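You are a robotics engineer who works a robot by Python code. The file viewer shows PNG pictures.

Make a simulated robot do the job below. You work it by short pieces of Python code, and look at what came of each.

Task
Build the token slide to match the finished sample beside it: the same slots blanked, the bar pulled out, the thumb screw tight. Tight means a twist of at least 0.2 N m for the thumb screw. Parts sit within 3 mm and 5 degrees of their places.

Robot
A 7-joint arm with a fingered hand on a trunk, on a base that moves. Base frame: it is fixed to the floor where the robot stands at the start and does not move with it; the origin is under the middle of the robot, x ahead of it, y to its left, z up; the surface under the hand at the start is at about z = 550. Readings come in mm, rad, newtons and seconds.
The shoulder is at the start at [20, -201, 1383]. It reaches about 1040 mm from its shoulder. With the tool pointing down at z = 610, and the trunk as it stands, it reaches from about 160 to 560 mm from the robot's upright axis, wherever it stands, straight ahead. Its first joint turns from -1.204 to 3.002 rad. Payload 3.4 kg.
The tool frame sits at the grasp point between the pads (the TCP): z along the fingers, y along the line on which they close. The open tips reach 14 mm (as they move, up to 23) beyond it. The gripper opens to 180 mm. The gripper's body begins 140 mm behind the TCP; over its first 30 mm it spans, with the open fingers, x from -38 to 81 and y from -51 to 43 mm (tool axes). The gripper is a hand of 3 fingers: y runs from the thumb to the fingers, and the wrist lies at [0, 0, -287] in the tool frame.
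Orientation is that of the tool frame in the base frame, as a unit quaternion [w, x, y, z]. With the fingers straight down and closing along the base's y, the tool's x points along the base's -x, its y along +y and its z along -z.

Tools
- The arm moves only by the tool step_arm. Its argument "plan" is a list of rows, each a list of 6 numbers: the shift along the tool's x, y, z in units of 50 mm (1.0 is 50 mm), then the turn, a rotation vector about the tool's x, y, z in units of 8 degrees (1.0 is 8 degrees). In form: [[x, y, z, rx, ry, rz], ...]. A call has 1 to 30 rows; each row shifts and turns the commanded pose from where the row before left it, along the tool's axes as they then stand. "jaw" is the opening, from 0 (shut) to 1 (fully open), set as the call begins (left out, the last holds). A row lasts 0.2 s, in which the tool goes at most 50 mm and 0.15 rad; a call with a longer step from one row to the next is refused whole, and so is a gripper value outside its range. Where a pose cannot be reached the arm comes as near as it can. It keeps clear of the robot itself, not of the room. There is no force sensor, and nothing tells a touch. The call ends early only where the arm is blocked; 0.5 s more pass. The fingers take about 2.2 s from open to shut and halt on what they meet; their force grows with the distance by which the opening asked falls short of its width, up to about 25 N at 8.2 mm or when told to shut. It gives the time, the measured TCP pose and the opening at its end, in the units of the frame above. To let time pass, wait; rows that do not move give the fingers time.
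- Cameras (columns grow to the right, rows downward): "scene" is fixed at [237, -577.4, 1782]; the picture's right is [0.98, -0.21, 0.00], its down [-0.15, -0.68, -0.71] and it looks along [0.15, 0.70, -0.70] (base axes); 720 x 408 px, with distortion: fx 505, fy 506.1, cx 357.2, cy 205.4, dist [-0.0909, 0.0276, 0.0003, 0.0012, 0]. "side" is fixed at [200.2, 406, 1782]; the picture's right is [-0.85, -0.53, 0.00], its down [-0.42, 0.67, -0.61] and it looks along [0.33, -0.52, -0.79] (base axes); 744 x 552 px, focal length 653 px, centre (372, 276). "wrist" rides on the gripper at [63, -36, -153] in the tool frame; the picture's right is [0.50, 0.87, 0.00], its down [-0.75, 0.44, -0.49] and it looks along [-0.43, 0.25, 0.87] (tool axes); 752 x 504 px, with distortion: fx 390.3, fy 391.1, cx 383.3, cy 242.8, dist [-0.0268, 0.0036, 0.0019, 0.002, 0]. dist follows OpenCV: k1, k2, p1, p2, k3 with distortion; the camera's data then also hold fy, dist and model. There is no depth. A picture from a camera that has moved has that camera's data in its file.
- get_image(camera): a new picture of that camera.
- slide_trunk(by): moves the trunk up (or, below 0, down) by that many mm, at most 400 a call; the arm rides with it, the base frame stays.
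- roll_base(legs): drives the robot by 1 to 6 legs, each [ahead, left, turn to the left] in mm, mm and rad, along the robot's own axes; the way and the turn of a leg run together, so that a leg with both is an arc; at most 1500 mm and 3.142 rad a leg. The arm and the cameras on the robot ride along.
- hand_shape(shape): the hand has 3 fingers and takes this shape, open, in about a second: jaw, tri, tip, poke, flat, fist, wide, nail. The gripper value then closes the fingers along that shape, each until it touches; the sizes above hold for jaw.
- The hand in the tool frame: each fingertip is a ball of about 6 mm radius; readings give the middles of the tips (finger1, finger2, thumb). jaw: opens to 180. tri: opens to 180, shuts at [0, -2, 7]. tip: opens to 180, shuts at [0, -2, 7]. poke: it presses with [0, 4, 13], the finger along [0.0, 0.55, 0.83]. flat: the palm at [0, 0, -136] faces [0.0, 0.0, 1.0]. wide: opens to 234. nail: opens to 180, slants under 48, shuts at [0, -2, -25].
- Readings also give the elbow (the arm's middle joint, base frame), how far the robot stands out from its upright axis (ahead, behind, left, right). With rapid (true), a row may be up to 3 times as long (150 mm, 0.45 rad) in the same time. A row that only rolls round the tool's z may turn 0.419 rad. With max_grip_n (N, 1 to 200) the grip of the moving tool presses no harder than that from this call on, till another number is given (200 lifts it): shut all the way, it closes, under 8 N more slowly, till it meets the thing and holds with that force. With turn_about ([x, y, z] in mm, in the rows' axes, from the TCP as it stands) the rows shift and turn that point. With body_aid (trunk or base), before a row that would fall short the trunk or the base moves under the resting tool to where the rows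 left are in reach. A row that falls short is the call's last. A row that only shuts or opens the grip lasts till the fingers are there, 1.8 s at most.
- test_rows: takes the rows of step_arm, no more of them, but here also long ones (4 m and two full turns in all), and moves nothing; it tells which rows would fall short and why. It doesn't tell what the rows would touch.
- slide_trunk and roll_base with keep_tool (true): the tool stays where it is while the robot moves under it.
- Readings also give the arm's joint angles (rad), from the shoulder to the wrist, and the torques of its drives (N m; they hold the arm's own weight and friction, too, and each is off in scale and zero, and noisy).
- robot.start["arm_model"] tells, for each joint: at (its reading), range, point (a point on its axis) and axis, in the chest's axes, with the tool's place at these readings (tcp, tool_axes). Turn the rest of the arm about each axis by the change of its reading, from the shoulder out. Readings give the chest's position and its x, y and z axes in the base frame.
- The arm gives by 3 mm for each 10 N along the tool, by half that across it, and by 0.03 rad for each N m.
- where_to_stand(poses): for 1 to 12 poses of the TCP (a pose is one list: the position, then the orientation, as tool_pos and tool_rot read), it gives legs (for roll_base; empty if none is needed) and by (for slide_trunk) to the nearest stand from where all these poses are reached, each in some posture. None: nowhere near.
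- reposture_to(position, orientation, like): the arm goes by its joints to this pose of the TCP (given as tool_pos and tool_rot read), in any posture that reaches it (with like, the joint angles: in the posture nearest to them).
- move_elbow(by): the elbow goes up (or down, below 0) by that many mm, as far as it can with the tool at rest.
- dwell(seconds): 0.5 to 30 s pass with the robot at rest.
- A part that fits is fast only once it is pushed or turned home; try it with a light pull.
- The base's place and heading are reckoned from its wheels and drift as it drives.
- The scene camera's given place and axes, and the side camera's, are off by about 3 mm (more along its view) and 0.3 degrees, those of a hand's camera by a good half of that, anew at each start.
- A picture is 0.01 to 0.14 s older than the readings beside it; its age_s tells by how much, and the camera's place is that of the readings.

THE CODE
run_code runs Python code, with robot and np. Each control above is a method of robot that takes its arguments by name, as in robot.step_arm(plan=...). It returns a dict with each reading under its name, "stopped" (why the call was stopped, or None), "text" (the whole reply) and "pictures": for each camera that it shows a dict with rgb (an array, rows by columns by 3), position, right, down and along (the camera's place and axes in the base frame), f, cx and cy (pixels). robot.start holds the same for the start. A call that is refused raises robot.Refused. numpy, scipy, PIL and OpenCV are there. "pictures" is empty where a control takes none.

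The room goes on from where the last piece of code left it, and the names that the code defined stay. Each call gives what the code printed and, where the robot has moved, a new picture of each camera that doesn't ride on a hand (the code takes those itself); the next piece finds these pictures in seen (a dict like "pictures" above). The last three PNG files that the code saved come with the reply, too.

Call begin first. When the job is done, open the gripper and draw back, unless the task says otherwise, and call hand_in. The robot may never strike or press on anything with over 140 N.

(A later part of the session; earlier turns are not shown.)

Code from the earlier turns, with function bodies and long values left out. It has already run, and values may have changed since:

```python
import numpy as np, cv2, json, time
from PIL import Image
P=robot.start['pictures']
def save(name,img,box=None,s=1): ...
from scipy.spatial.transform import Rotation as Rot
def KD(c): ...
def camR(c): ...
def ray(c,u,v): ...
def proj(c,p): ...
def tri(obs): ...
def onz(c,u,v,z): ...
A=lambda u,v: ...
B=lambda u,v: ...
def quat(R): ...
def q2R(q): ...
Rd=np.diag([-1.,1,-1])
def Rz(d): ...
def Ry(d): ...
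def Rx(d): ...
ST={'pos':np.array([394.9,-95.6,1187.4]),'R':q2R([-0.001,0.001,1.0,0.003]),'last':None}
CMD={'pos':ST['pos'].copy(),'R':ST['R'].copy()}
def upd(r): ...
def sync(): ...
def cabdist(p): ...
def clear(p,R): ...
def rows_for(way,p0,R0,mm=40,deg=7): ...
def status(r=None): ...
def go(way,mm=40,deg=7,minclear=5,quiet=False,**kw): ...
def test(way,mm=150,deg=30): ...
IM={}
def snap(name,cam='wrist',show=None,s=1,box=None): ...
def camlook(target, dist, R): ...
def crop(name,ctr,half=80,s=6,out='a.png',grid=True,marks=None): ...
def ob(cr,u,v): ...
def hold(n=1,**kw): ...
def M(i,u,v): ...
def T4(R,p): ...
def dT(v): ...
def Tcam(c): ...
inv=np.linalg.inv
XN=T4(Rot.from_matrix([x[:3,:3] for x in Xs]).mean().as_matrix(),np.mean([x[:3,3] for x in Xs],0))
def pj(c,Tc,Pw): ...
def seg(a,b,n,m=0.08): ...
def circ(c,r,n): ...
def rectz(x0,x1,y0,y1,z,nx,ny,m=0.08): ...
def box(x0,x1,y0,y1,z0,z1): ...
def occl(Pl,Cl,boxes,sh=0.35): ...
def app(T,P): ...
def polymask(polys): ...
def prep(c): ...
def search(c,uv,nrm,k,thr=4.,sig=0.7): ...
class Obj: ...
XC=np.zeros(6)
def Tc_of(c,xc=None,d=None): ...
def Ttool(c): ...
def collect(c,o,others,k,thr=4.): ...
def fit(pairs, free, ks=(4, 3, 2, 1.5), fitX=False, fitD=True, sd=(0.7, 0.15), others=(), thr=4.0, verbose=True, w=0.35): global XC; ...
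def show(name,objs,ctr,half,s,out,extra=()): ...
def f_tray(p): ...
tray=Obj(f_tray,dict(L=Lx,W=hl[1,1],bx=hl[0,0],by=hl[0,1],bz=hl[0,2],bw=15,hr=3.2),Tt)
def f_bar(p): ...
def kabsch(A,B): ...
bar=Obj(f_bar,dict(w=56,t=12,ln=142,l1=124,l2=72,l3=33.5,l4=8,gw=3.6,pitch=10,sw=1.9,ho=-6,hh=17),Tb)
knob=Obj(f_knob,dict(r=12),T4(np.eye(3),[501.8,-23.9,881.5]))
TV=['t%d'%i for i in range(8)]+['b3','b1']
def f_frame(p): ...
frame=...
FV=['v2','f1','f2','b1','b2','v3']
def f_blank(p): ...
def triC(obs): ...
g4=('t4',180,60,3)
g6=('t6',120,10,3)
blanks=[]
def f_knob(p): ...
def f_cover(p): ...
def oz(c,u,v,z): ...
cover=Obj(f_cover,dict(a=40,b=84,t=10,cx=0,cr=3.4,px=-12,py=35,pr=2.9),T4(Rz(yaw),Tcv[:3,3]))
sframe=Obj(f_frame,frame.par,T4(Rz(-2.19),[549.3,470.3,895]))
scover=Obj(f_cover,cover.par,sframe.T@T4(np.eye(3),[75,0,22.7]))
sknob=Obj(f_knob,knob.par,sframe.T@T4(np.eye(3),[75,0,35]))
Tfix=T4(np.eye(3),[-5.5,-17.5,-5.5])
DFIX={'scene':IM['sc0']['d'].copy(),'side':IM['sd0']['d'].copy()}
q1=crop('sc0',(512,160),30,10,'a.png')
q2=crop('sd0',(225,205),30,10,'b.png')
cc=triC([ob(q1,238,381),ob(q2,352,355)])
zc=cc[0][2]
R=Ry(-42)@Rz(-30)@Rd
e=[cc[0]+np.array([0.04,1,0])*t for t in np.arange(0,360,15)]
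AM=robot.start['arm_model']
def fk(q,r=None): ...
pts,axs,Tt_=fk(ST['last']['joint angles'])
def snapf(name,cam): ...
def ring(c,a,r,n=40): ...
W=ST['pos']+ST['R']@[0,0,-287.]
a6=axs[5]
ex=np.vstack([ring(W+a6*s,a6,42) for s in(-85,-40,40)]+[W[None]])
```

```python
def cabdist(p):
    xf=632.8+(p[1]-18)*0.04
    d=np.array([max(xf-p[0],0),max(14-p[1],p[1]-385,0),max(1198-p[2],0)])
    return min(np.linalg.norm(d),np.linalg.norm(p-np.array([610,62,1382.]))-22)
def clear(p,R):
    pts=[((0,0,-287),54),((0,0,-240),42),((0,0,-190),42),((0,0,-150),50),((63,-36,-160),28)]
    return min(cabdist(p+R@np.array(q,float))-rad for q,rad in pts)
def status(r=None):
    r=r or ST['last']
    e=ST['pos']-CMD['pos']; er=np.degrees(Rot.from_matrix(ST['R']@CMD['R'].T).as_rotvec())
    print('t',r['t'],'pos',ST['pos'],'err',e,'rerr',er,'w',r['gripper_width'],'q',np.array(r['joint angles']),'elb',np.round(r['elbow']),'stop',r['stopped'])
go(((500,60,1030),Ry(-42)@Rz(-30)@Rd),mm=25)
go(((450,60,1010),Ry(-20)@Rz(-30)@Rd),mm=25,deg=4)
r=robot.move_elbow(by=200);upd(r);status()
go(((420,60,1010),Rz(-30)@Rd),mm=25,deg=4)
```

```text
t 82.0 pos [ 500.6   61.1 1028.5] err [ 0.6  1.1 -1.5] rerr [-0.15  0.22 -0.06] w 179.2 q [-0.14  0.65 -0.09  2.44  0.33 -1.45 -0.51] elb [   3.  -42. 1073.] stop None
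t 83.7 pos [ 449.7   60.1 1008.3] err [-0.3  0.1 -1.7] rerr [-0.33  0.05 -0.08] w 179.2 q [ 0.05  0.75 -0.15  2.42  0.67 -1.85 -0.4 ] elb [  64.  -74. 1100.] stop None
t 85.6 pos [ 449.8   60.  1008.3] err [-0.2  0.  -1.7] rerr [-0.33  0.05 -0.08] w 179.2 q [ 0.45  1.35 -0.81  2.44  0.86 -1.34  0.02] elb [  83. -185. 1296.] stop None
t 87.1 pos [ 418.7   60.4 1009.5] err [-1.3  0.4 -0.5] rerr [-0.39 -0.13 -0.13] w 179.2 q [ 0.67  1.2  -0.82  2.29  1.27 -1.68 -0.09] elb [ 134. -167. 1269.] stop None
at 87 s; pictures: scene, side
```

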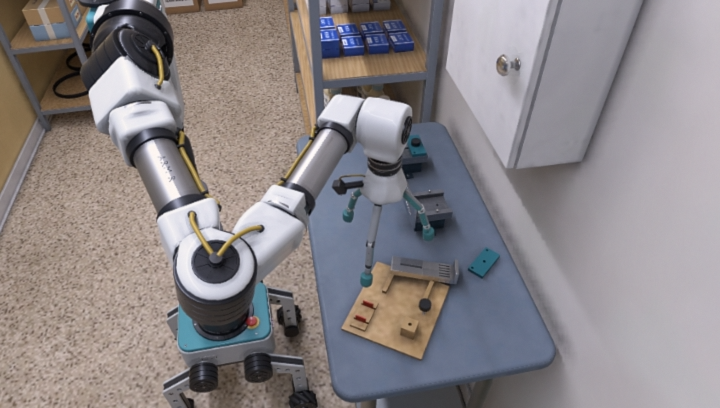

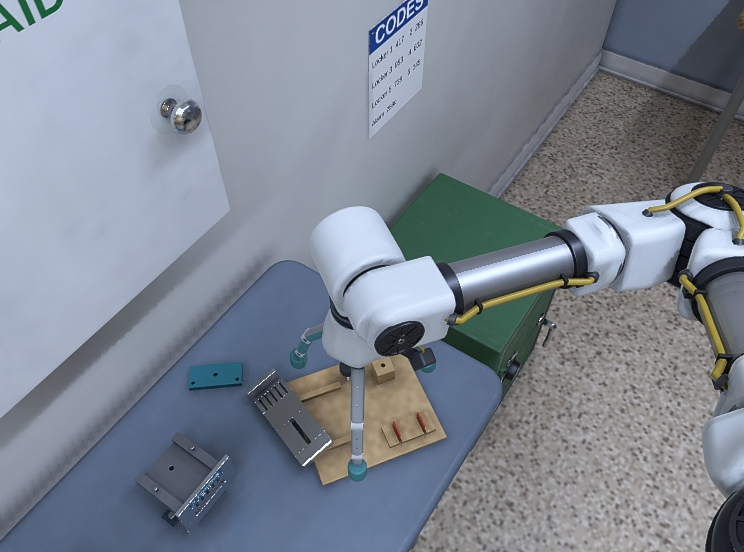

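```python
cw=IM['j0.5']
def toolray(u,v):
    X=XN@dT(XC);K,D=KD(cw);p=cv2.undistortPoints(np.array([[[u,v]]],float),K,D)[0,0];return X[:3,3],X[:3,:3]@np.r_[p,1]
def onplane(u,v,az,off):
    o,d=toolray(u,v);e=np.array([np.cos(np.radians(az)),np.sin(np.radians(az)),0]);n=np.array([e[1],-e[0],0])
    t=(off-o@n)/(d@n);p=o+t*d;return np.array([p@e,p[2]])
for nm,tipr,a,b in[('open',96,(699.4,181.9),(641.9,100.6)),('0.5',51.5,(676,186),(562,136)),('0.1',12,(582,205),(476.5,171.5))]:
    for off in (6.5,):
        m=onplane(*a,30,off);d=onplane(*b,30,off);tip=np.array([tipr,7])
        print(nm,m,d,'len',np.linalg.norm(d-m).round(1),np.linalg.norm(tip-d).round(1),'slant',np.degrees(np.arctan2(d[0]-tip[0],tip[1]-d[1])).round(1),np.degrees(np.arctan2(m[0]-d[0],d[1]-m[1])).round(1))
def pjt(Pt): return pj(cw,XN@dT(XC),np.array(Pt,float).reshape(-1,3))
def sph(c,r,n=24):
    X=XN@dT(XC);a=np.array(c)-X[:3,3];return ring(np.array(c,float),a/np.linalg.norm(a),r,n)
def showt(name,Pt,ctr,half,s,out):
    c=IM[name];return show(name,[],ctr,half,s,out,extra=app(Ttool(c),np.array(Pt,float).reshape(-1,3)))
showt('j0.5',np.vstack([sph(t,6) for t in[(44.6,25.7,7),(-44.6,25.7,7),(0,-51.5,7)]]),(385,215),(200,140),3.5,'a.png')
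showt('nail0.1',np.vstack([sph(t,6) for t in[(13.2,7.5,-25.2),(-13.2,7.5,-25.2),(0,-15.2,-25.2)]]),(385,230),(140,100),4,'b.png')
```

```text
open [ 77.11 -78.13] [ 92.67 -30.65] len 50.0 37.8 slant -5.1 -18.1
0.5 [ 73.74 -76.14] [ 69.35 -27.03] len 49.3 38.4 slant 27.7 5.1
0.1 [ 57.45 -67.68] [ 41.   -20.53] len 49.9 40.0 slant 46.5 19.2
at 87 s; pictures: a.png, b.png
```

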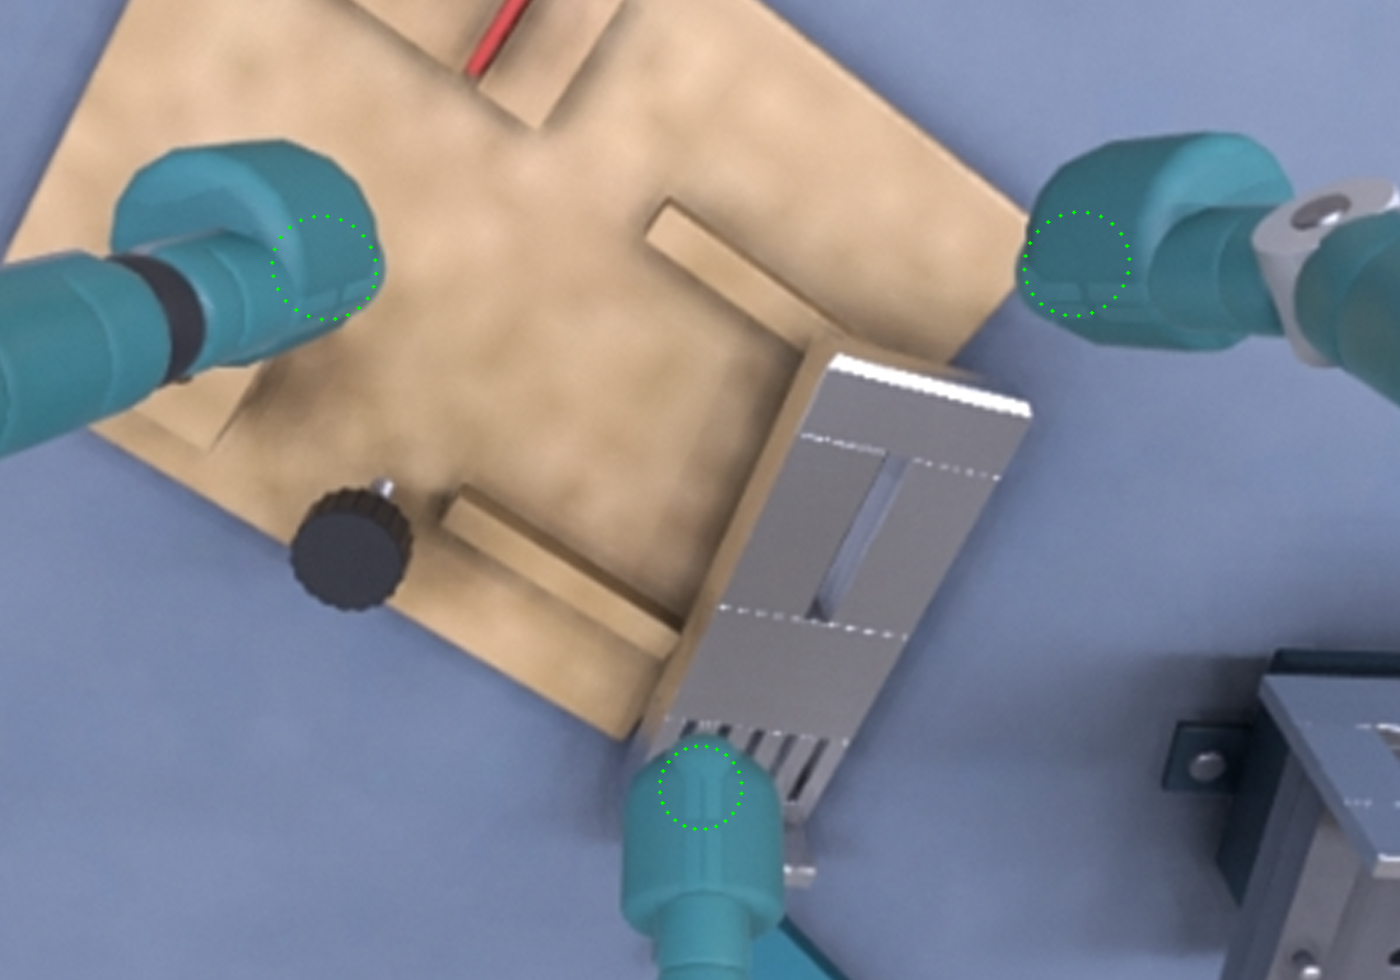

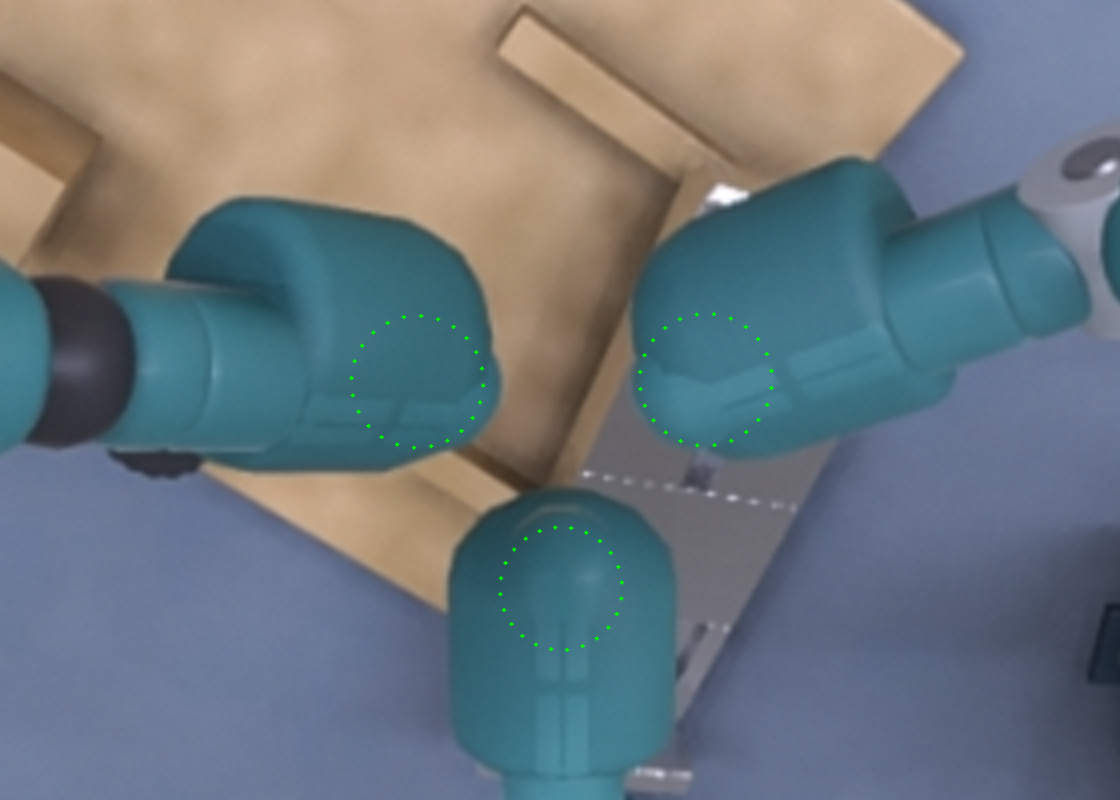

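```python
def fingergeo(tipr):
    xs=[12,51.5,96]
    f=lambda ys:np.polyval(np.polyfit(xs,ys,2),tipr)
    return np.array([32,-132.]),np.array([f([57.5,73.7,77.1]),f([-67.7,-76.1,-78.1])]),np.array([f([40.5,69.3,92.7]),f([-20,-27,-30.6])]),np.array([tipr,7.])
def fspheres(tips,mg=0):
    S_=[]
    for az,t in zip((30,150,270),tips):
        e=np.array([np.cos(np.radians(az)),np.sin(np.radians(az)),0]);tr=float(np.array(t)@e)
        b,m,d,tp=fingergeo(tr);dz=np.array([0,t[2]-7]);tp=tp+dz;d=d+dz*.7
        u=(d-tp)/np.linalg.norm(d-tp);o=np.array([-u[1],u[0]])
        L=[(b+(m-b)*s,9.5) for s in np.linspace(0,1,14)]+[(m+(d-m)*s,8.3) for s in np.linspace(0,1,12)]+[(d+(tp-d)*s,7.) for s in np.linspace(0,1,10)]+[(tp+o*4.5+u*s,11.3) for s in(3,6,9,12,15)]
        S_+=[(e*p[0]+[0,0,p[1]],r+mg) for p,r in L]
    return S_
def fmask(tips,mg=1.2):
    m=np.zeros((504,752),np.uint8)
    for c,r in fspheres(tips,mg):
        rg=sph(c,r,16);X=XN@dT(XC)
        if ((rg-X[:3,3])@X[:3,2]).min()<15: continue
        cv2.fillConvexPoly(m,cv2.convexHull(np.clip(pjt(rg),-2000,3000).astype(np.int32)),1)
    return (m>0)|polymask([[(10,504),(15,330),(170,330),(215,504)],[(560,504),(600,330),(751,330),(751,504)]])
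def snap(name,cam='wrist',show=None,s=1,box=None):
    c=robot.get_image(camera=cam)['pictures'][cam]; c['tp']=ST['pos'].copy(); c['tR']=ST['R'].copy(); IM[name]=c
    c['cmd']=T4(CMD['R'],CMD['pos']);c['tips']=ST['last']['fingertips']
    if cam=='wrist': c['mask']=fmask(c['tips'])
    else: c['d']=DFIX[cam].copy()
    if show: save(show,c['rgb'],box,s)
    return c
def loc(name,objs,ks=(4,2.5,1.5),others=()):
    rr=fit([(name,o) for o in objs],{},ks=ks,verbose=False,sd=(0.8,0.12),others=others);return Ttool(IM[name]),len(rr),np.median(np.abs(rr))
R=Rz(-30)@Rd
go([((420,255,960),R),((420,255,885),R)],jaw=0.2)
hold(2)
for z in [870,866,864,863,862,861,860,859,858,857,856,855,854,853,852]:
    r=go(((420,255,z),R),mm=8,quiet=True);c=snap('k');T,n,m=loc('k',[frame])
    print(z,'read',ST['pos'],'cam',T[:3,3],n,round(m,2),np.array(r['fingertips']).ravel(),np.array(r['joint torques'])[:4])
    if z==870: dz0=T[2,3]-z;tq0=np.array(r['joint torques'])
    if T[2,3]-z-dz0>1.2 or np.mean(np.array(r['fingertips'])[:,2])<5.5: break
im=c['rgb'].copy();im[c['mask']]=im[c['mask']]//2;save('a.png',im)
go(((420,255,885),R))
```

```text
t 89.3 pos [419.2 253.4 881. ] err [-0.8 -1.6 -4. ] rerr [-0.47  0.01 -0.13] w 34.9 q [ 0.73  0.75 -1.25  2.15  0.91 -1.66  0.23] elb [ 227.  -55. 1164.] stop None
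870 read [419.  253.4 869.2] cam [419.38 252.67 867.91] 43 0.18 [ 21.4  12.4   7.  -21.3  12.3   7.2  -0.1 -25.1   6.8] [16.99  4.08  4.64  6.02]
866 read [419.1 253.7 863.6] cam [419.9  252.92 864.46] 41 0.14 [ 21.4  12.4   7.  -21.3  12.3   7.2  -0.1 -25.1   6.8] [16.77  3.62  4.53  6.12]
864 read [418.8 254.1 861.5] cam [419.86 253.19 862.57] 39 0.13 [ 21.4  12.4   7.  -21.3  12.3   7.2  -0.1 -25.1   6.8] [16.83  3.41  4.62  6.14]
863 read [419.1 253.9 861.6] cam [420.04 253.36 861.18] 37 0.13 [ 21.4  12.4   7.  -21.3  12.3   7.2  -0.1 -25.1   6.8] [16.83  3.42  4.63  6.17]
862 read [420.  253.7 861.8] cam [421.08 253.67 862.17] 28 0.24 [ 21.4  12.4   7.  -21.3  12.3   7.2  -0.1 -25.1   6.8] [16.96  3.46  4.57  6.12]
t 93.8 pos [418.2 253.2 884.3] err [-1.8 -1.8 -0.7] rerr [-0.39 -0.13 -0.13] w 36.0 q [ 0.74  0.75 -1.26  2.16  0.92 -1.65  0.24] elb [ 226.  -56. 1166.] stop None
at 94 s; pictures: scene, side, a.png
```

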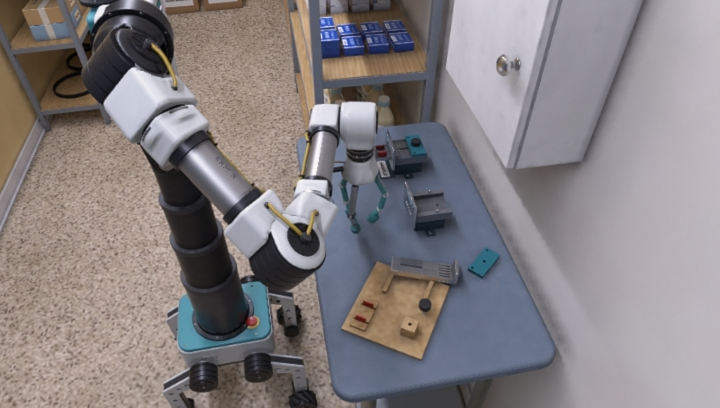

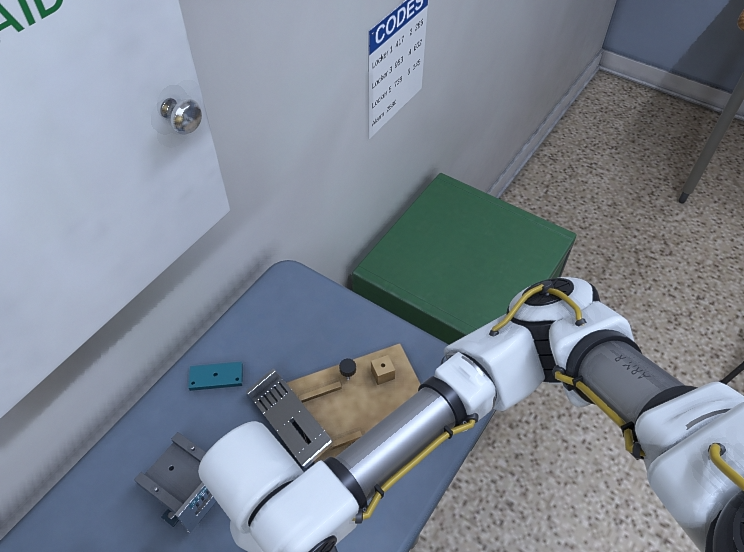

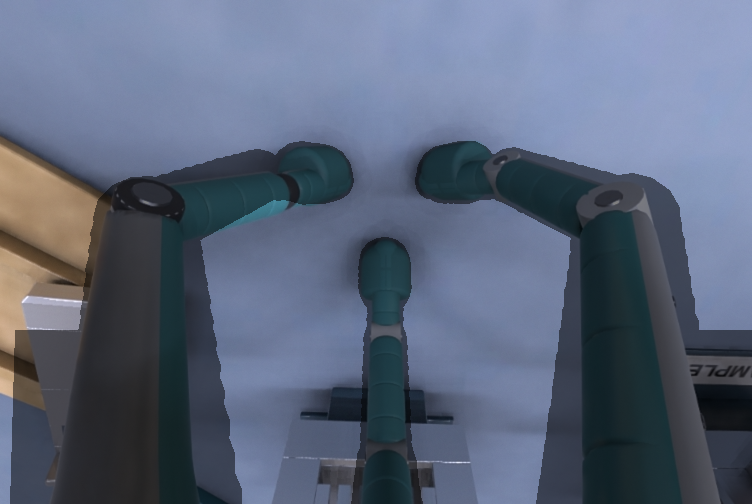

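```python
def jac(r=None):
    r=r or ST['last'];pts,axs,T=fk(r['joint angles'],r)
    return np.vstack([np.cross(axs,(T[:3,3]-pts)/1000).T,axs.T])
def force(r,tq0):
    J=jac(r);dt=np.array(r['joint torques'])-tq0
    return -np.linalg.lstsq(J[:3].T,dt,rcond=None)[0]   # force of the world on the tool
go(((470,255,885),R),mm=15)
for z in [872,868,865,863,862,861,860,859,858,857,856,855,854,853,852,851]:
    r=go(((470,255,z),R),mm=8,quiet=True);c=snap('k');T,n,m=loc('k',[frame])
    if z>=868: tq0=np.array(r['joint torques'])
    f=force(r,tq0)
    print(z,'read',ST['pos'],'cam',T[:3,3],n,round(m,2),np.array(r['fingertips']).ravel(),'F',f)
    if f[2]>4 or np.mean(np.array(r['fingertips'])[:,2])<5.5: break
save('a.png',c['rgb'])
go(((470,255,885),R),mm=15)
```

```text
t 95.0 pos [469.4 254.  883.4] err [-0.6 -1.  -1.6] rerr [-0.44  0.12 -0.13] w 36.0 q [ 0.8   0.69 -1.24  2.01  0.96 -1.64  0.15] elb [ 249.  -37. 1168.] stop None
872 read [469.8 254.1 869.3] cam [470.89 252.52 869.77] 91 0.17 [ 21.4  12.4   7.  -21.3  12.3   7.2  -0.1 -25.1   6.8] F [-0. -0. -0.]
868 read [468.  252.2 867.5] cam [469.58 252.26 866.33] 80 0.17 [ 21.4  12.4   7.  -21.3  12.3   7.2  -0.1 -25.1   6.8] F [-0. -0. -0.]
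865 read [469.5 253.6 863.2] cam [469.56 252.69 862.95] 70 0.16 [ 21.4  12.4   7.  -21.3  12.3   7.2  -0.1 -25.1   6.8] F [-0.13 -0.58  0.39]
863 read [469.9 254.2 860.6] cam [469.96 253.05 860.64] 62 0.15 [ 21.4  12.4   7.  -21.3  12.3   7.2  -0.1 -25.1   6.8] F [-0.29 -0.7   0.5 ]
862 read [469.9 254.2 860.5] cam [469.91 253.04 860.22] 60 0.16 [ 21.4  12.4   7.  -21.3  12.3   7.2  -0.1 -25.1   6.8] F [ 0.43 -0.1  -0.8 ]
861 read [469.7 254.4 860.1] cam [470.   253.18 859.63] 59 0.18 [ 21.4  12.4   7.  -21.3  12.3   7.2  -0.1 -25.1   6.8] F [-0.08 -0.53  0.08]
860 read [469.9 254.7 858.3] cam [470.12 253.61 858.56] 55 0.22 [ 21.4  12.4   7.  -21.3  12.3   7.2  -0.1 -25.1   6.8] F [-0.09 -0.51  0.13]
859 read [470.5 253.4 857.7] cam [470.38 253.29 857.3 ] 58 0.14 [ 21.4  12.4   7.  -21.3  12.3   7.2  -0.1 -25.1   6.8] F [ 0.28  0.45 -0.36]
858 read [470.6 254.  856.6] cam [470.56 253.   856.08] 55 0.17 [ 21.4  12.4   7.  -21.3  12.3   7.2  -0.1 -25.1   6.8] F [-0.06 -0.64  0.08]
857 read [469.5 253.  854.7] cam [470.47 253.47 855.28] 55 0.23 [ 21.4  12.4   7.  -21.3  12.3   7.2  -0.1 -25.1   6.8] F [-0.15 -0.65  0.32]
856 read [469.5 253.1 854.6] cam [470.61 253.55 854.73] 53 0.22 [ 21.4  12.4   7.  -21.3  12.3   7.2  -0.1 -25.1   6.8] F [ 0.84 -0.28 -1.2 ]
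855 read [471.2 254.4 854.4] cam [470.94 253.92 853.91] 53 0.22 [ 21.4  12.4   7.  -21.3  12.3   7.2  -0.1 -25.1   6.8] F [0.73 0.77 1.23]
854 read [471.3 254.3 854.4] cam [470.9  253.64 853.95] 53 0.19 [ 21.4  12.4   7.  -21.3  12.3   7.2  -0.1 -25.1   6.8] F [-0.37  0.83  3.41]
853 read [471.3 254.3 854.3] cam [470.93 253.63 853.86] 54 0.22 [ 21.4  12.4   7.  -21.3  12.3   7.2  -0.1 -25.1   6.8] F [0.71 0.9  4.33]
t 102.6 pos [468.8 255.4 882.7] err [-1.2  0.4 -2.3] rerr [-0.39 -0.13 -0.13] w 36.9 q [ 0.8   0.69 -1.24  2.01  0.96 -1.64  0.15] elb [ 249.  -35. 1171.] stop None
at 103 s; pictures: scene, side, a.png
```

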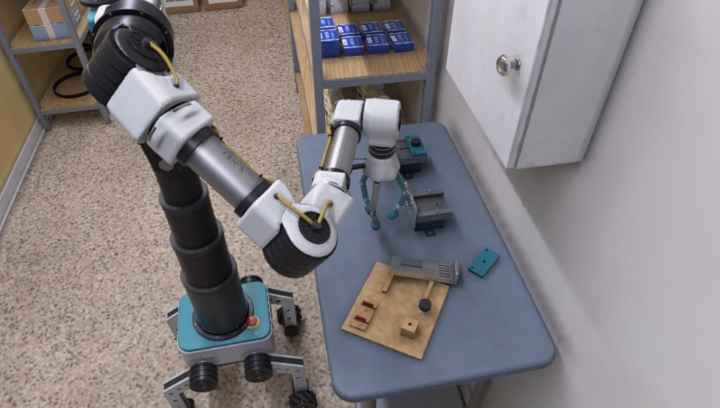

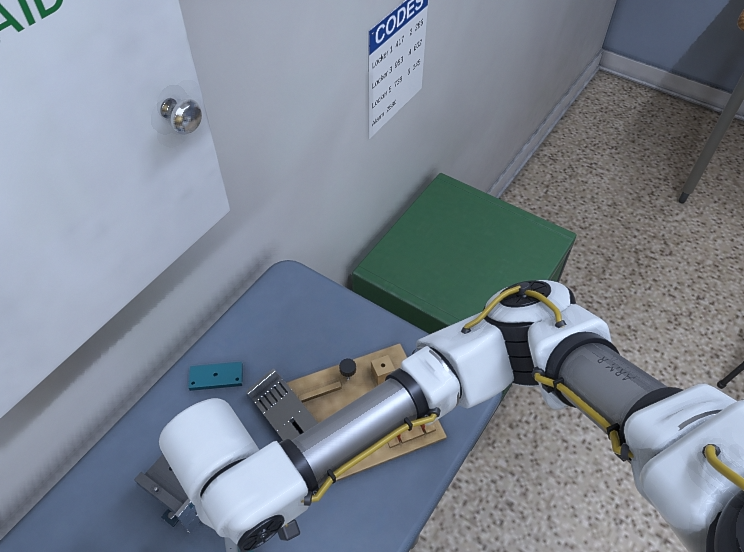

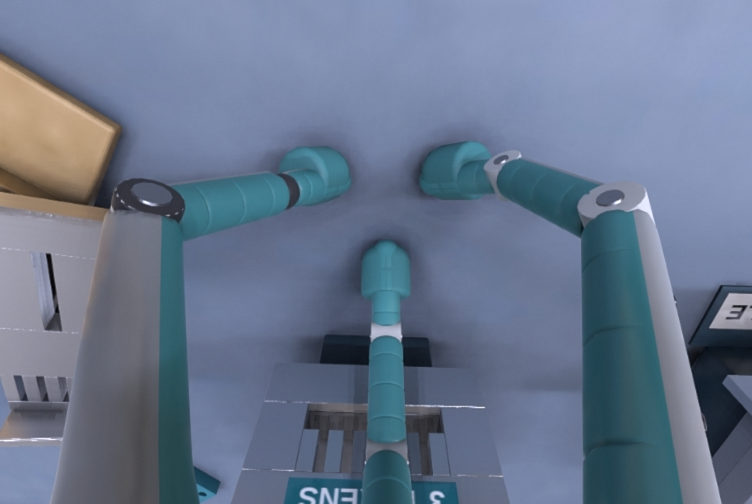

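```python
Lt=lambda p:app(inv(tray.T),np.array(p)[None])[0]
print([Lt(triC([ob(g4,*a),ob(g6,*b)])[0]) for a,b in[((614,428),(826,737)),((631,465),(857,762))]])
zt=tray.T[2,3]
print([Lt(oz(*ob(g4,*a),zt+8)) for a in[(762,733),(778,765)]],[Lt(oz(*ob(g6,*a),zt+8)) for a in[(336,757),(375,775)]])
def f_tray(p):
    E=[rectz(0,p['L'],0,p['W'],0,30,30,.04),rectz(p['bx']-p['bw'],p['bx']+p['bw'],p['by']-p['bw'],p['by']+p['bw'],p['bz'],8,8,.12),circ((p['bx'],p['by'],p['bz']),p['hr'],14)]
    E+=[rectz(p['bx']-p['bw'],p['bx']+p['bw'],p['by']-p['bw'],p['by']+p['bw'],0,6,6,.15)]
    B_=[box(p['bx']-p['bw'],p['bx']+p['bw'],p['by']-p['bw'],p['by']+p['bw'],0,p['bz'])]
    for x in(p['r1'],p['r2']):
        E.append(rectz(x-p['rw'],x+p['rw'],p['ry0'],p['ry1'],p['rz'],2,10,.2));B_.append(box(x-p['rw'],x+p['rw'],p['ry0'],p['ry1'],0,p['rz']))
    for y0,y1,n in((p['k0'],p['s1']-p['sw'],3),(p['s1']+p['sw'],p['s2']-p['sw'],6),(p['s2']+p['sw'],p['k1'],3)):
        E.append(rectz(p['kx0'],p['kx1'],y0,y1,p['kz'],8,n,.1));B_.append(box(p['kx0'],p['kx1'],y0,y1,0,p['kz']))
    return np.vstack(E),B_
print([Lt(b.T[:3,3]) for b in blanks])
```

```text
[array([ 50.7 , 121.41,   1.36]), array([ 50.05, 119.88,  16.78])]
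[array([136.88, 120.67,   7.88]), array([148.18, 120.8 ,   7.88])] [array([145.13, 192.84,   7.79]), array([135.36, 191.99,   7.79])]
[array([32.51, 29.97, 23.  ]), array([32.48, 70.19, 23.07])]
at 103 s; pictures: none, as the robot has not moved
```

```python
print([Lt(oz(*ob(g4,*a),zt+8)) for a in[(614,428),(631,465)]])
tray.fn=f_tray;tray.par.update(r1=50.3,r2=141.5,rw=5,ry0=120.7,ry1=192.4,rz=8,k0=12.5,k1=88,s1=30,s2=70.1,sw=2,kx0=14.7,kx1=50,kz=7)
allo=[tray,bar,knob,cover,frame]+blanks
fit([(n,o) for n in TV for o in [tray]],{tray:(None,{k:1. for k in 'r1 r2 rw ry0 ry1 rz k0 k1 s1 s2 sw kx0 kx1 kz'.split()})},ks=(3,2,1.5),fitD=False,others=allo)
prs=[(n,o) for n in TV for o in [tray,bar,knob]+blanks]+[(n,frame) for n in FV]+[(n,cover) for n in['b1','b2','b3','v2','t0','t5']]+[(n,bar) for n in['b2','v2']]
fit(prs,{tray:([1,1,1,.05,.05,.5],{k:.3 for k in tray.par}),bar:([1,1,1,.5,.5,.5],{k:.2 for k in bar.par if k!='l4'}),knob:([1,1,1,.1,.1,.01],dict(r=.3,h=.3)),frame:([1,1,1,.03,.03,.5],{}),cover:([1,1,1,.05,.05,.5],{}),blanks[0]:([1,1,1,1,.3,1],{}),blanks[1]:([1,1,1,1,.3,1],{})},ks=(2,1.5),fitX=True,others=allo,sd=(0.6,0.1))
def Rg(psi,lean=0,roll=0): return Rz(psi)@Ry(-lean)@Rx(roll)@Rz(-30)@Rd
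def Tg(ballc,R): return T4(R,np.array(ballc,float)-R@[0,0,7.])
def goT(T,**kw): return go((T[:3,3].copy(),T[:3,:3].copy()),**kw)
def up(T,dz): return T4(np.eye(3),[0,0,dz] if np.isscalar(dz) else dz)@T
def resync(Ttrue):
    CMD['pos']=Ttrue[:3,3].copy();CMD['R']=Ttrue[:3,:3].copy()
def servo(T,objs,n=3,tol=0.25,name='k',others=(),mm=10):
    for i in range(n+1):
        snap(name);Tt_,nn,m=loc(name,objs,others=others);e=T[:3,3]-Tt_[:3,3];er=np.degrees(Rot.from_matrix(T[:3,:3]@Tt_[:3,:3].T).as_rotvec())
        print('  servo err',e,er,nn,round(m,2));resync(Tt_)
        if (np.linalg.norm(e)<tol and np.linalg.norm(er)<0.25) or i==n: break
        if np.linalg.norm(e)>6: raise Exception('large servo error')
        goT(T,mm=mm,quiet=True)
    return Tt_
Tk=Tg(knob.T[:3,3]+[0,0,-5.5],Rg(39,7))
go(((470,255,960),Rz(-30)@Rd),quiet=True)
goT(up(Tk,70),jaw=0.3,mm=35);goT(up(Tk,30),mm=15)
servo(up(Tk,30),[tray,knob,bar],others=allo)
show('k',[tray,knob,bar],(385,200),(220,160),3,'a.png')
```

```text
[array([ 46.22, 120.53,   7.86]), array([ 55.77, 120.35,   7.86])]
n 2204 med|r| 0.107
  {'r1': 49.94, 'r2': 140.56, 'rw': 4.81, 'ry0': 120.73, 'ry1': 190.69, 'rz': 10.38, 'k0': 12.07, 'k1': 88.04, 's1': 29.83, 's2': 70.15, 'sw': 2.13, 'kx0': 14.98, 'kx1': 49.8, 'kz': 7.78}
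n 6141 med|r| 0.109
 pose [317.95 -19.91 844.88] rpy [  0.05  -0.01 -36.15] sig [0.25 0.21 0.38 0.04 0.04 0.06]
  {'L': 180.34, 'W': 200.28, 'bx': 135.44, 'by': 49.97, 'bz': 30.88, 'bw': 14.89, 'hr': 3.56, 'r1': 49.95, 'r2': 140.44, 'rw': 4.8, 'ry0': 120.66, 'ry1': 190.45, 'rz': 10.37, 'k0': 12.05, 'k1': 87.98, 's1': 29.8, 's2': 70.08, 'sw': 2.14, 'kx0': 14.98, 'kx1': 49.76, 'kz': 7.73}
 pose [597.9   63.24 857.04] rpy [ 14.54  -4.3  159.62] sig [0.2  0.24 0.37 0.1  0.06 0.07]
  {'w': 56.35, 't': 11.89, 'ln': 140.98, 'l1': 123.35, 'l2': 71.89, 'l3': 32.87, 'gw': 3.67, 'pitch': 10.07, 'sw': 1.76, 'ho': -8.14, 'hh': 17.98}
 pose [500.25 -24.04 887.11] rpy [0.18 0.2  0.  ] sig [0.21 0.19 0.38 0.1  0.1  0.01]
  {'r': 13.09, 'h': 12.54}
 pose [541.71 249.5  894.89] rpy [ 0.02 -0.02 -2.1 ] sig [0.26 0.22 0.41 0.03 0.03 0.07]
 pose [685.65  85.06 848.12] rpy [ -0.01   0.01 -52.07] sig [0.28 0.28 0.41 0.05 0.05 0.11]
 pose [361.82 -14.92 867.81] rpy [ -0.14  -0.33 -35.88] sig [0.23 0.2  0.39 0.52 0.27 0.25]
 pose [385.52  17.54 867.92] rpy [  0.13   0.04 -36.22] sig [0.21 0.19 0.39 0.55 0.27 0.27]
 XC [-0.55  0.33  0.56 -0.05 -0.02  0.04] [0.23 0.29 0.37 0.03 0.04 0.06]
t 105.9 pos [499.9 -23.7 958.2] err [ 0.31  0.88 -0.36] rerr [-0.3   0.01  0.07] w 54.6 q [ 0.81  1.27 -1.05  1.96  1.29 -1.33 -1.08] elb [ 128. -177. 1301.] stop None
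t 107.0 pos [500.2 -24.  918.8] err [0.61 0.58 0.24] rerr [-0.4  -0.11 -0.06] w 54.6 q [ 0.76  1.23 -1.08  1.91  1.24 -1.27 -1.08] elb [ 136. -167. 1284.] stop None
  servo err [-1.06  1.16  0.33] [0.33 0.04 0.  ] 301 0.13
  servo err [0.21 0.82 0.45] [0.36 0.1  0.  ] 302 0.12
  servo err [0.48 0.41 0.19] [0.   0.14 0.01] 303 0.13
  servo err [ 0.19  0.2  -0.57] [-0.32 -0.3   0.03] 297 0.11
at 109 s; pictures: scene, side, a.png
```

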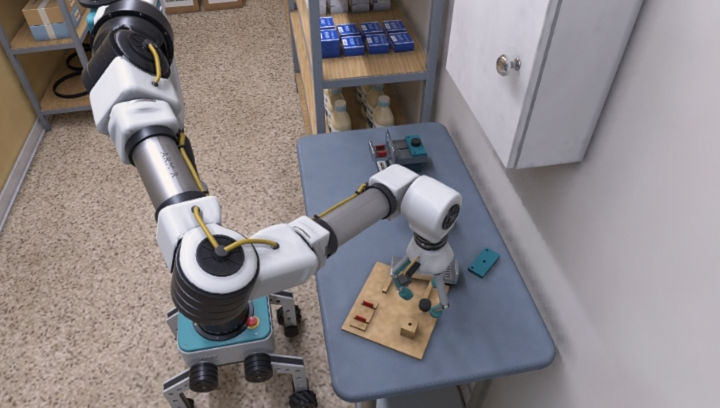

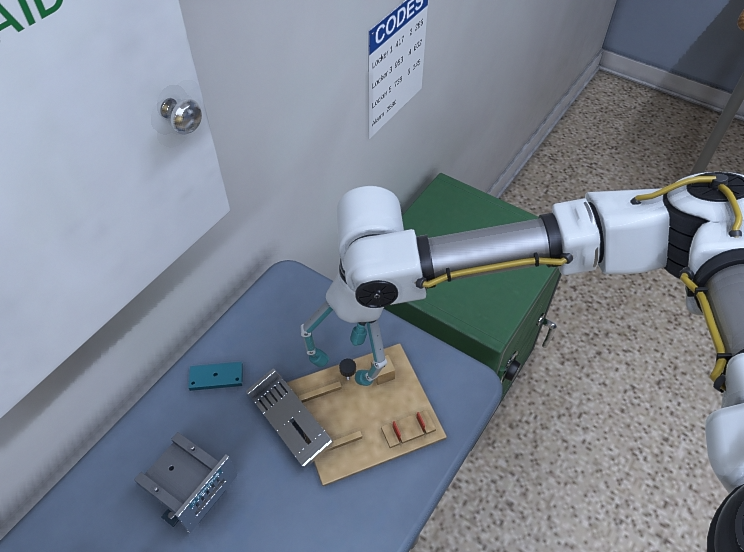

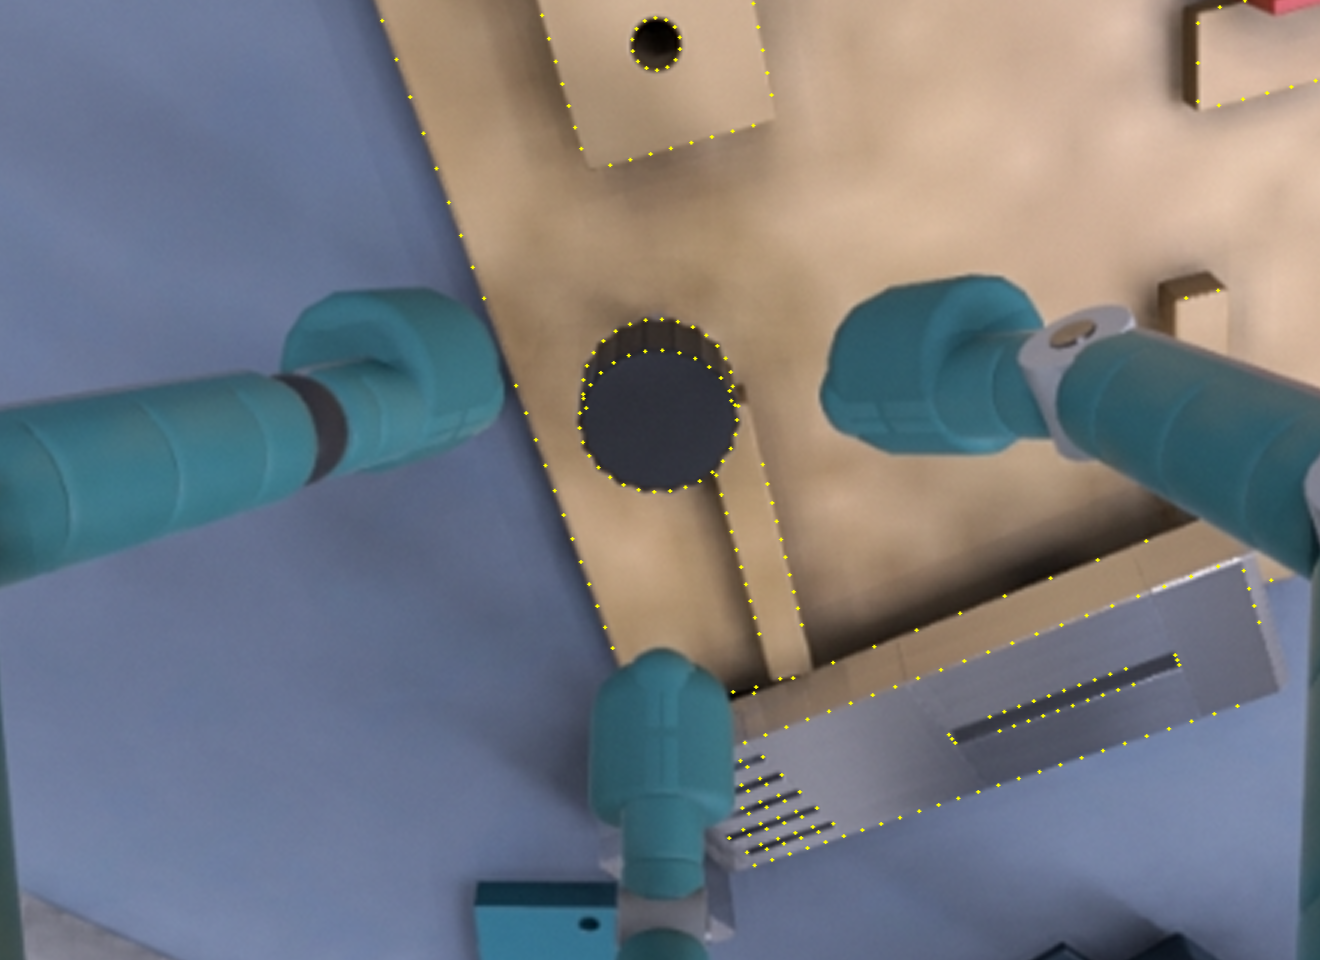

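```python
def servo(T,objs,n=3,tol=0.3,name='k',others=(),mm=10,rot=0.0,gain=0.8):
    # integrates the camera-measured error into the command; CMD stays the nominal target
    for i in range(n+1):
        snap(name);Tt_,nn,m=loc(name,objs,others=others);e=T[:3,3]-Tt_[:3,3];er=Rot.from_matrix(T[:3,:3]@Tt_[:3,:3].T).as_rotvec()
        print('  servo err',e,np.degrees(er),nn,round(m,2))
        if np.linalg.norm(e)<tol or i==n: break
        if np.linalg.norm(e)>6: raise Exception('large servo error')
        go((CMD['pos']+gain*e,Rot.from_rotvec(rot*er).as_matrix()@CMD['R']),mm=mm,quiet=True)
    resync(Tt_) if False else None
    CMD['pos']=Tt_[:3,3].copy();CMD['R']=T[:3,:3].copy()
    return Tt_
CMD['R']=Tk[:3,:3].copy()
hold(1,jaw=0.26)
goT(Tk,mm=8)
servo(Tk,[tray,knob,bar],others=allo)
r=hold(2,jaw=0.2);print(r['gripper_width'],r['fingertips'])
servo(Tk,[tray,knob,bar],others=allo,n=1)
tips=np.array(r['fingertips']);show('k',[tray,knob],(385,215),(110,90),5,'a.png',extra=app(Ttool(IM['k']),np.vstack([sph(t,6.5) for t in tips])))
```

```text
t 110.8 pos [499.5 -22.9 890. ] err [-0.09  1.68  1.44] rerr [ 0.38  0.3  -0.12] w 46.7 q [ 0.73  1.21 -1.09  1.87  1.22 -1.23 -1.1 ] elb [ 135. -166. 1270.] stop None
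  servo err [ 0.11 -0.09 -0.78] [-0.35 -0.42 -0.  ] 285 0.13
  servo err [ 0.02 -0.29  0.84] [-0.37 -0.37  0.03] 288 0.16
  servo err [ 0.25 -0.59  1.03] [-0.37 -0.39  0.02] 285 0.15
  servo err [ 0.6   0.26 -0.44] [-0.31 -0.36  0.02] 290 0.14
36.6 [[20.1, 11.8, 7.2], [-19.3, 11.8, 6.5], [-0.3, -24.0, 6.7]]
  servo err [ 0.56  0.22 -0.86] [-0.32 -0.36  0.02] 260 0.13
  servo err [ 0.58  0.17 -0.79] [-0.34 -0.35  0.01] 284 0.14
at 114 s; pictures: scene, side, a.png
```

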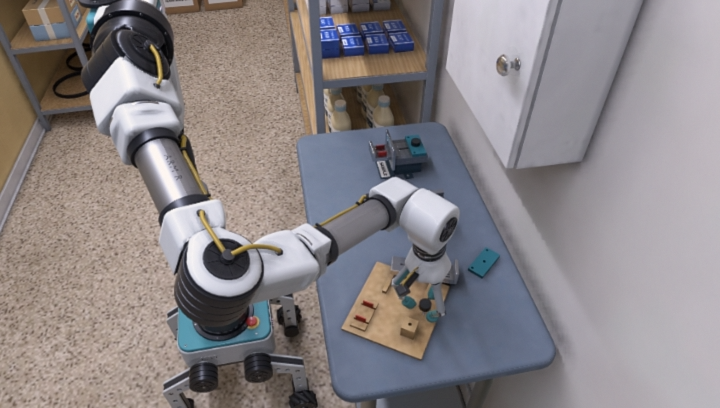

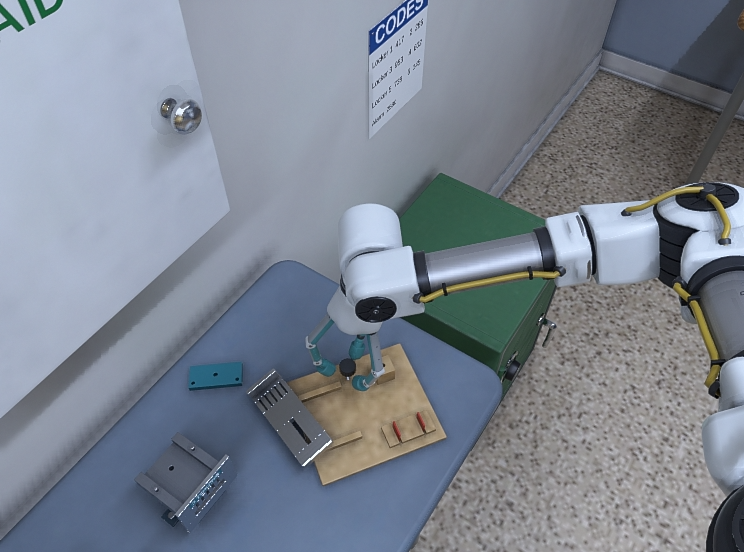

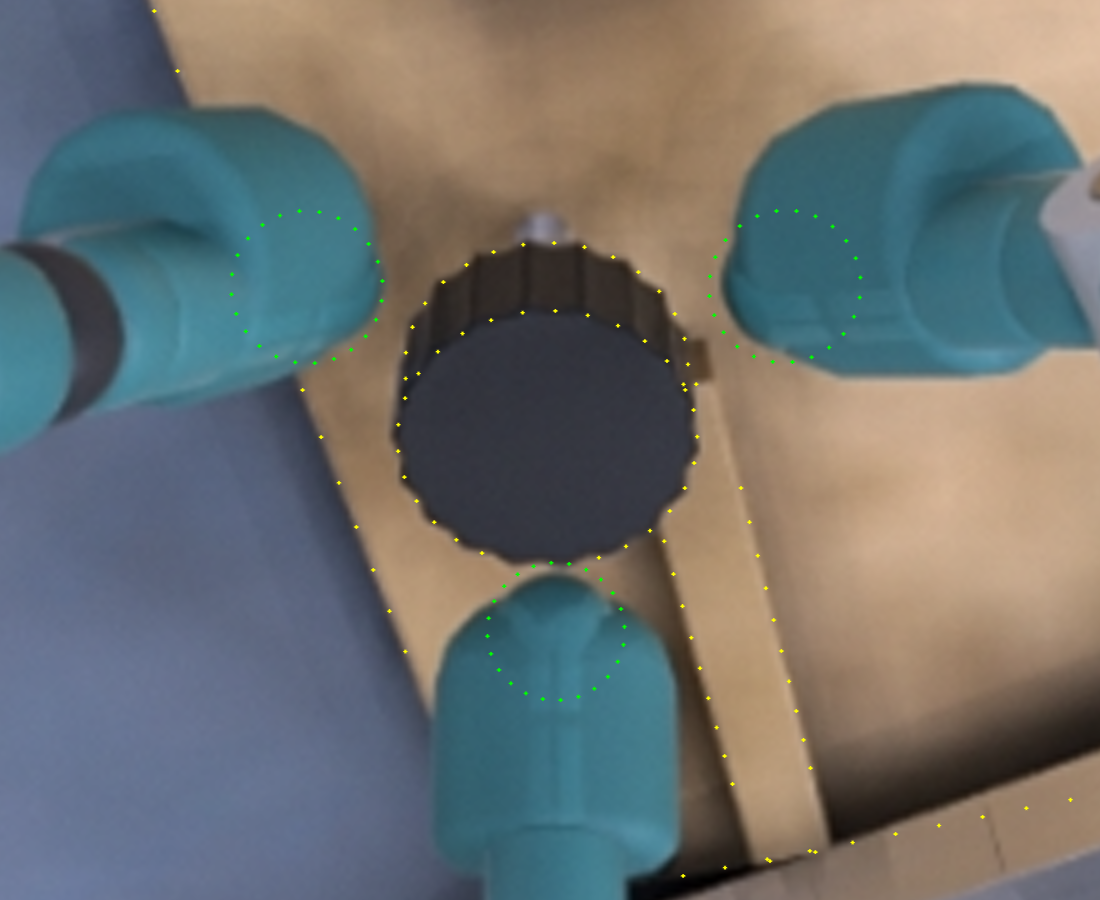

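```python
goT(Tk,quiet=True);snap('k');print(loc('k',[tray,knob,bar],others=allo)[0][:3,3]-Tk[:3,3])
r=hold(3,jaw=0.0,max_grip_n=7);print(r['t'],r['gripper_width'],r['fingertips'])
r=hold(3);print(r['t'],r['gripper_width'],r['fingertips'])
snap('kg');Tt_,n,m=loc('kg',[tray,bar],others=allo);print(Tt_[:3,3]-Tk[:3,3])
show('kg',[tray,knob],(385,215),(110,90),5,'a.png')
```

```text
[-0.27 -0.13  0.36]
115.7 24.4 [[15.2, 8.0, 7.8], [-15.4, 9.1, 7.7], [0.2, -17.6, 7.2]]
116.4 24.4 [[15.2, 8.0, 7.8], [-15.4, 9.1, 7.7], [-0.2, -17.6, 5.3]]
[ 0.13  0.05 -0.37]
at 116 s; pictures: scene, side, a.png
```

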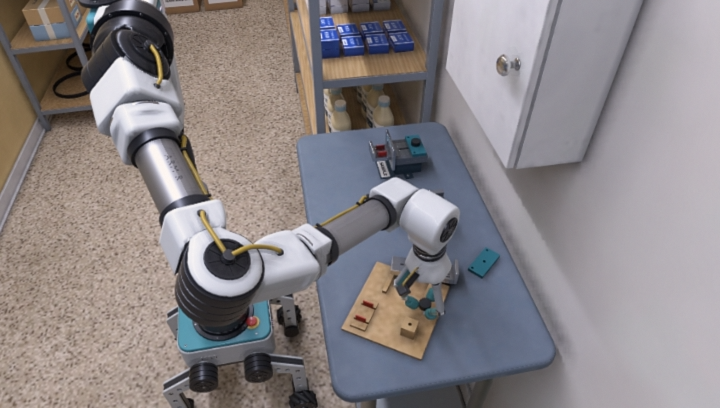

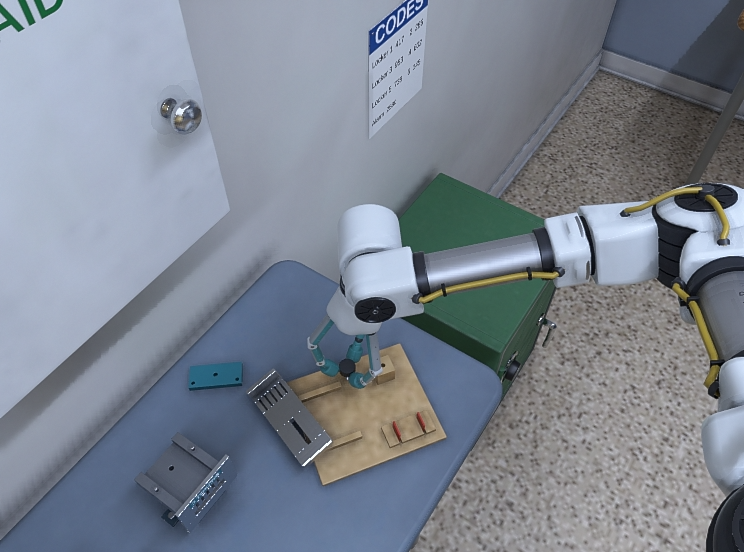

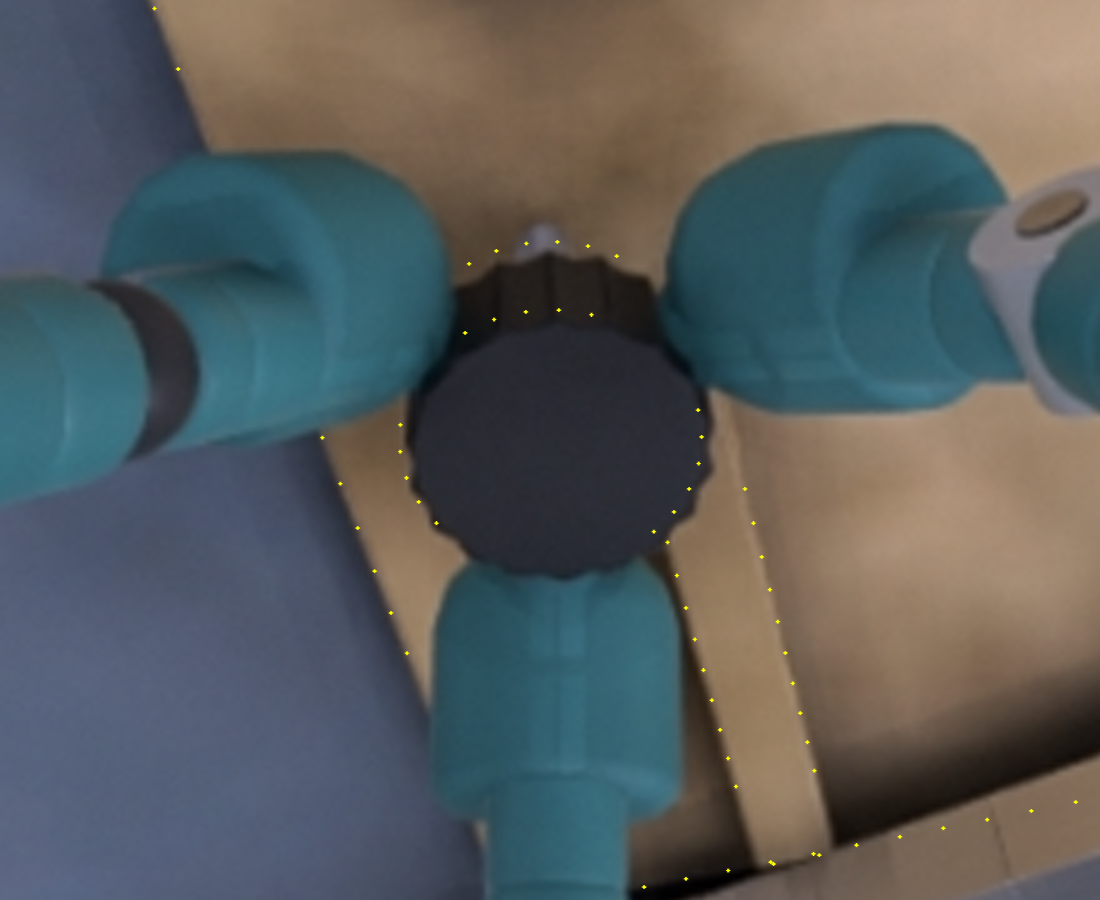

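```python
goT(up(Tk,8),mm=4,quiet=True);goT(up(Tk,40),mm=12)
snap('kh');Tt_,n,m=loc('kh',[tray,bar],others=[tray,bar]);print(ST['last']['fingertips'])
crop('t4',(420,322),22,14,'b.png');crop('t2',(463,295),22,14,'c.png')
im=np.hstack([np.array(Image.open('b.png')),np.array(Image.open('c.png'))]);save('b.png',im)
kn0=knob.T.copy()
def f_screw(p):
    E=[circ((0,0,0),p['r'],40),circ((0,0,-p['h']),p['r'],40),circ((0,0,-p['L']),p['tr'],14)]
    return np.vstack(E),[box(-9,9,-9,9,-p['h'],0),box(-12,12,-5,5,-p['h'],0),box(-5,5,-12,12,-p['h'],0),box(-1.9,1.9,-1.9,1.9,-p['L'],0)]
screw=Obj(f_screw,dict(r=13.09,h=12.3,L=42.2,tr=2.4),kn0.copy())
fit([(n,screw) for n in['t0','t1','t2','t4','b3','k']],{screw:(None,dict(tr=.5,L=1))},ks=(2,1.5,1),fitD=False)
screw.T=Tt_@inv(Ttool(IM['kg']))@kn0
fit([('kh',screw)],{screw:([1,1,1,2,2,.01],{})},ks=(4,3,2,1.5),fitD=False)
show('kh',[screw],(385,215),(70,60),8,'a.png')
```

```text
t 118.3 pos [498.3 -23.2 928.8] err [-1.29  1.38  0.24] rerr [ 0.13  0.51 -0.01] w 23.9 q [ 0.77  1.24 -1.06  1.92  1.26 -1.29 -1.09] elb [ 133. -170. 1285.] stop None
[[15.0, 8.4, 6.6], [-15.4, 9.1, 7.7], [-0.3, -17.0, 7.4]]
n 365 med|r| 0.238
  {'tr': 1.81, 'L': 40.87}
n 36 med|r| 0.271
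 pose [500.82 -23.48 927.21] rpy [-1.07  0.02 -0.03] sig [0.29 0.26 0.65 0.47 0.41 0.01]
at 118 s; pictures: scene, side, c.png, b.png, a.png
```

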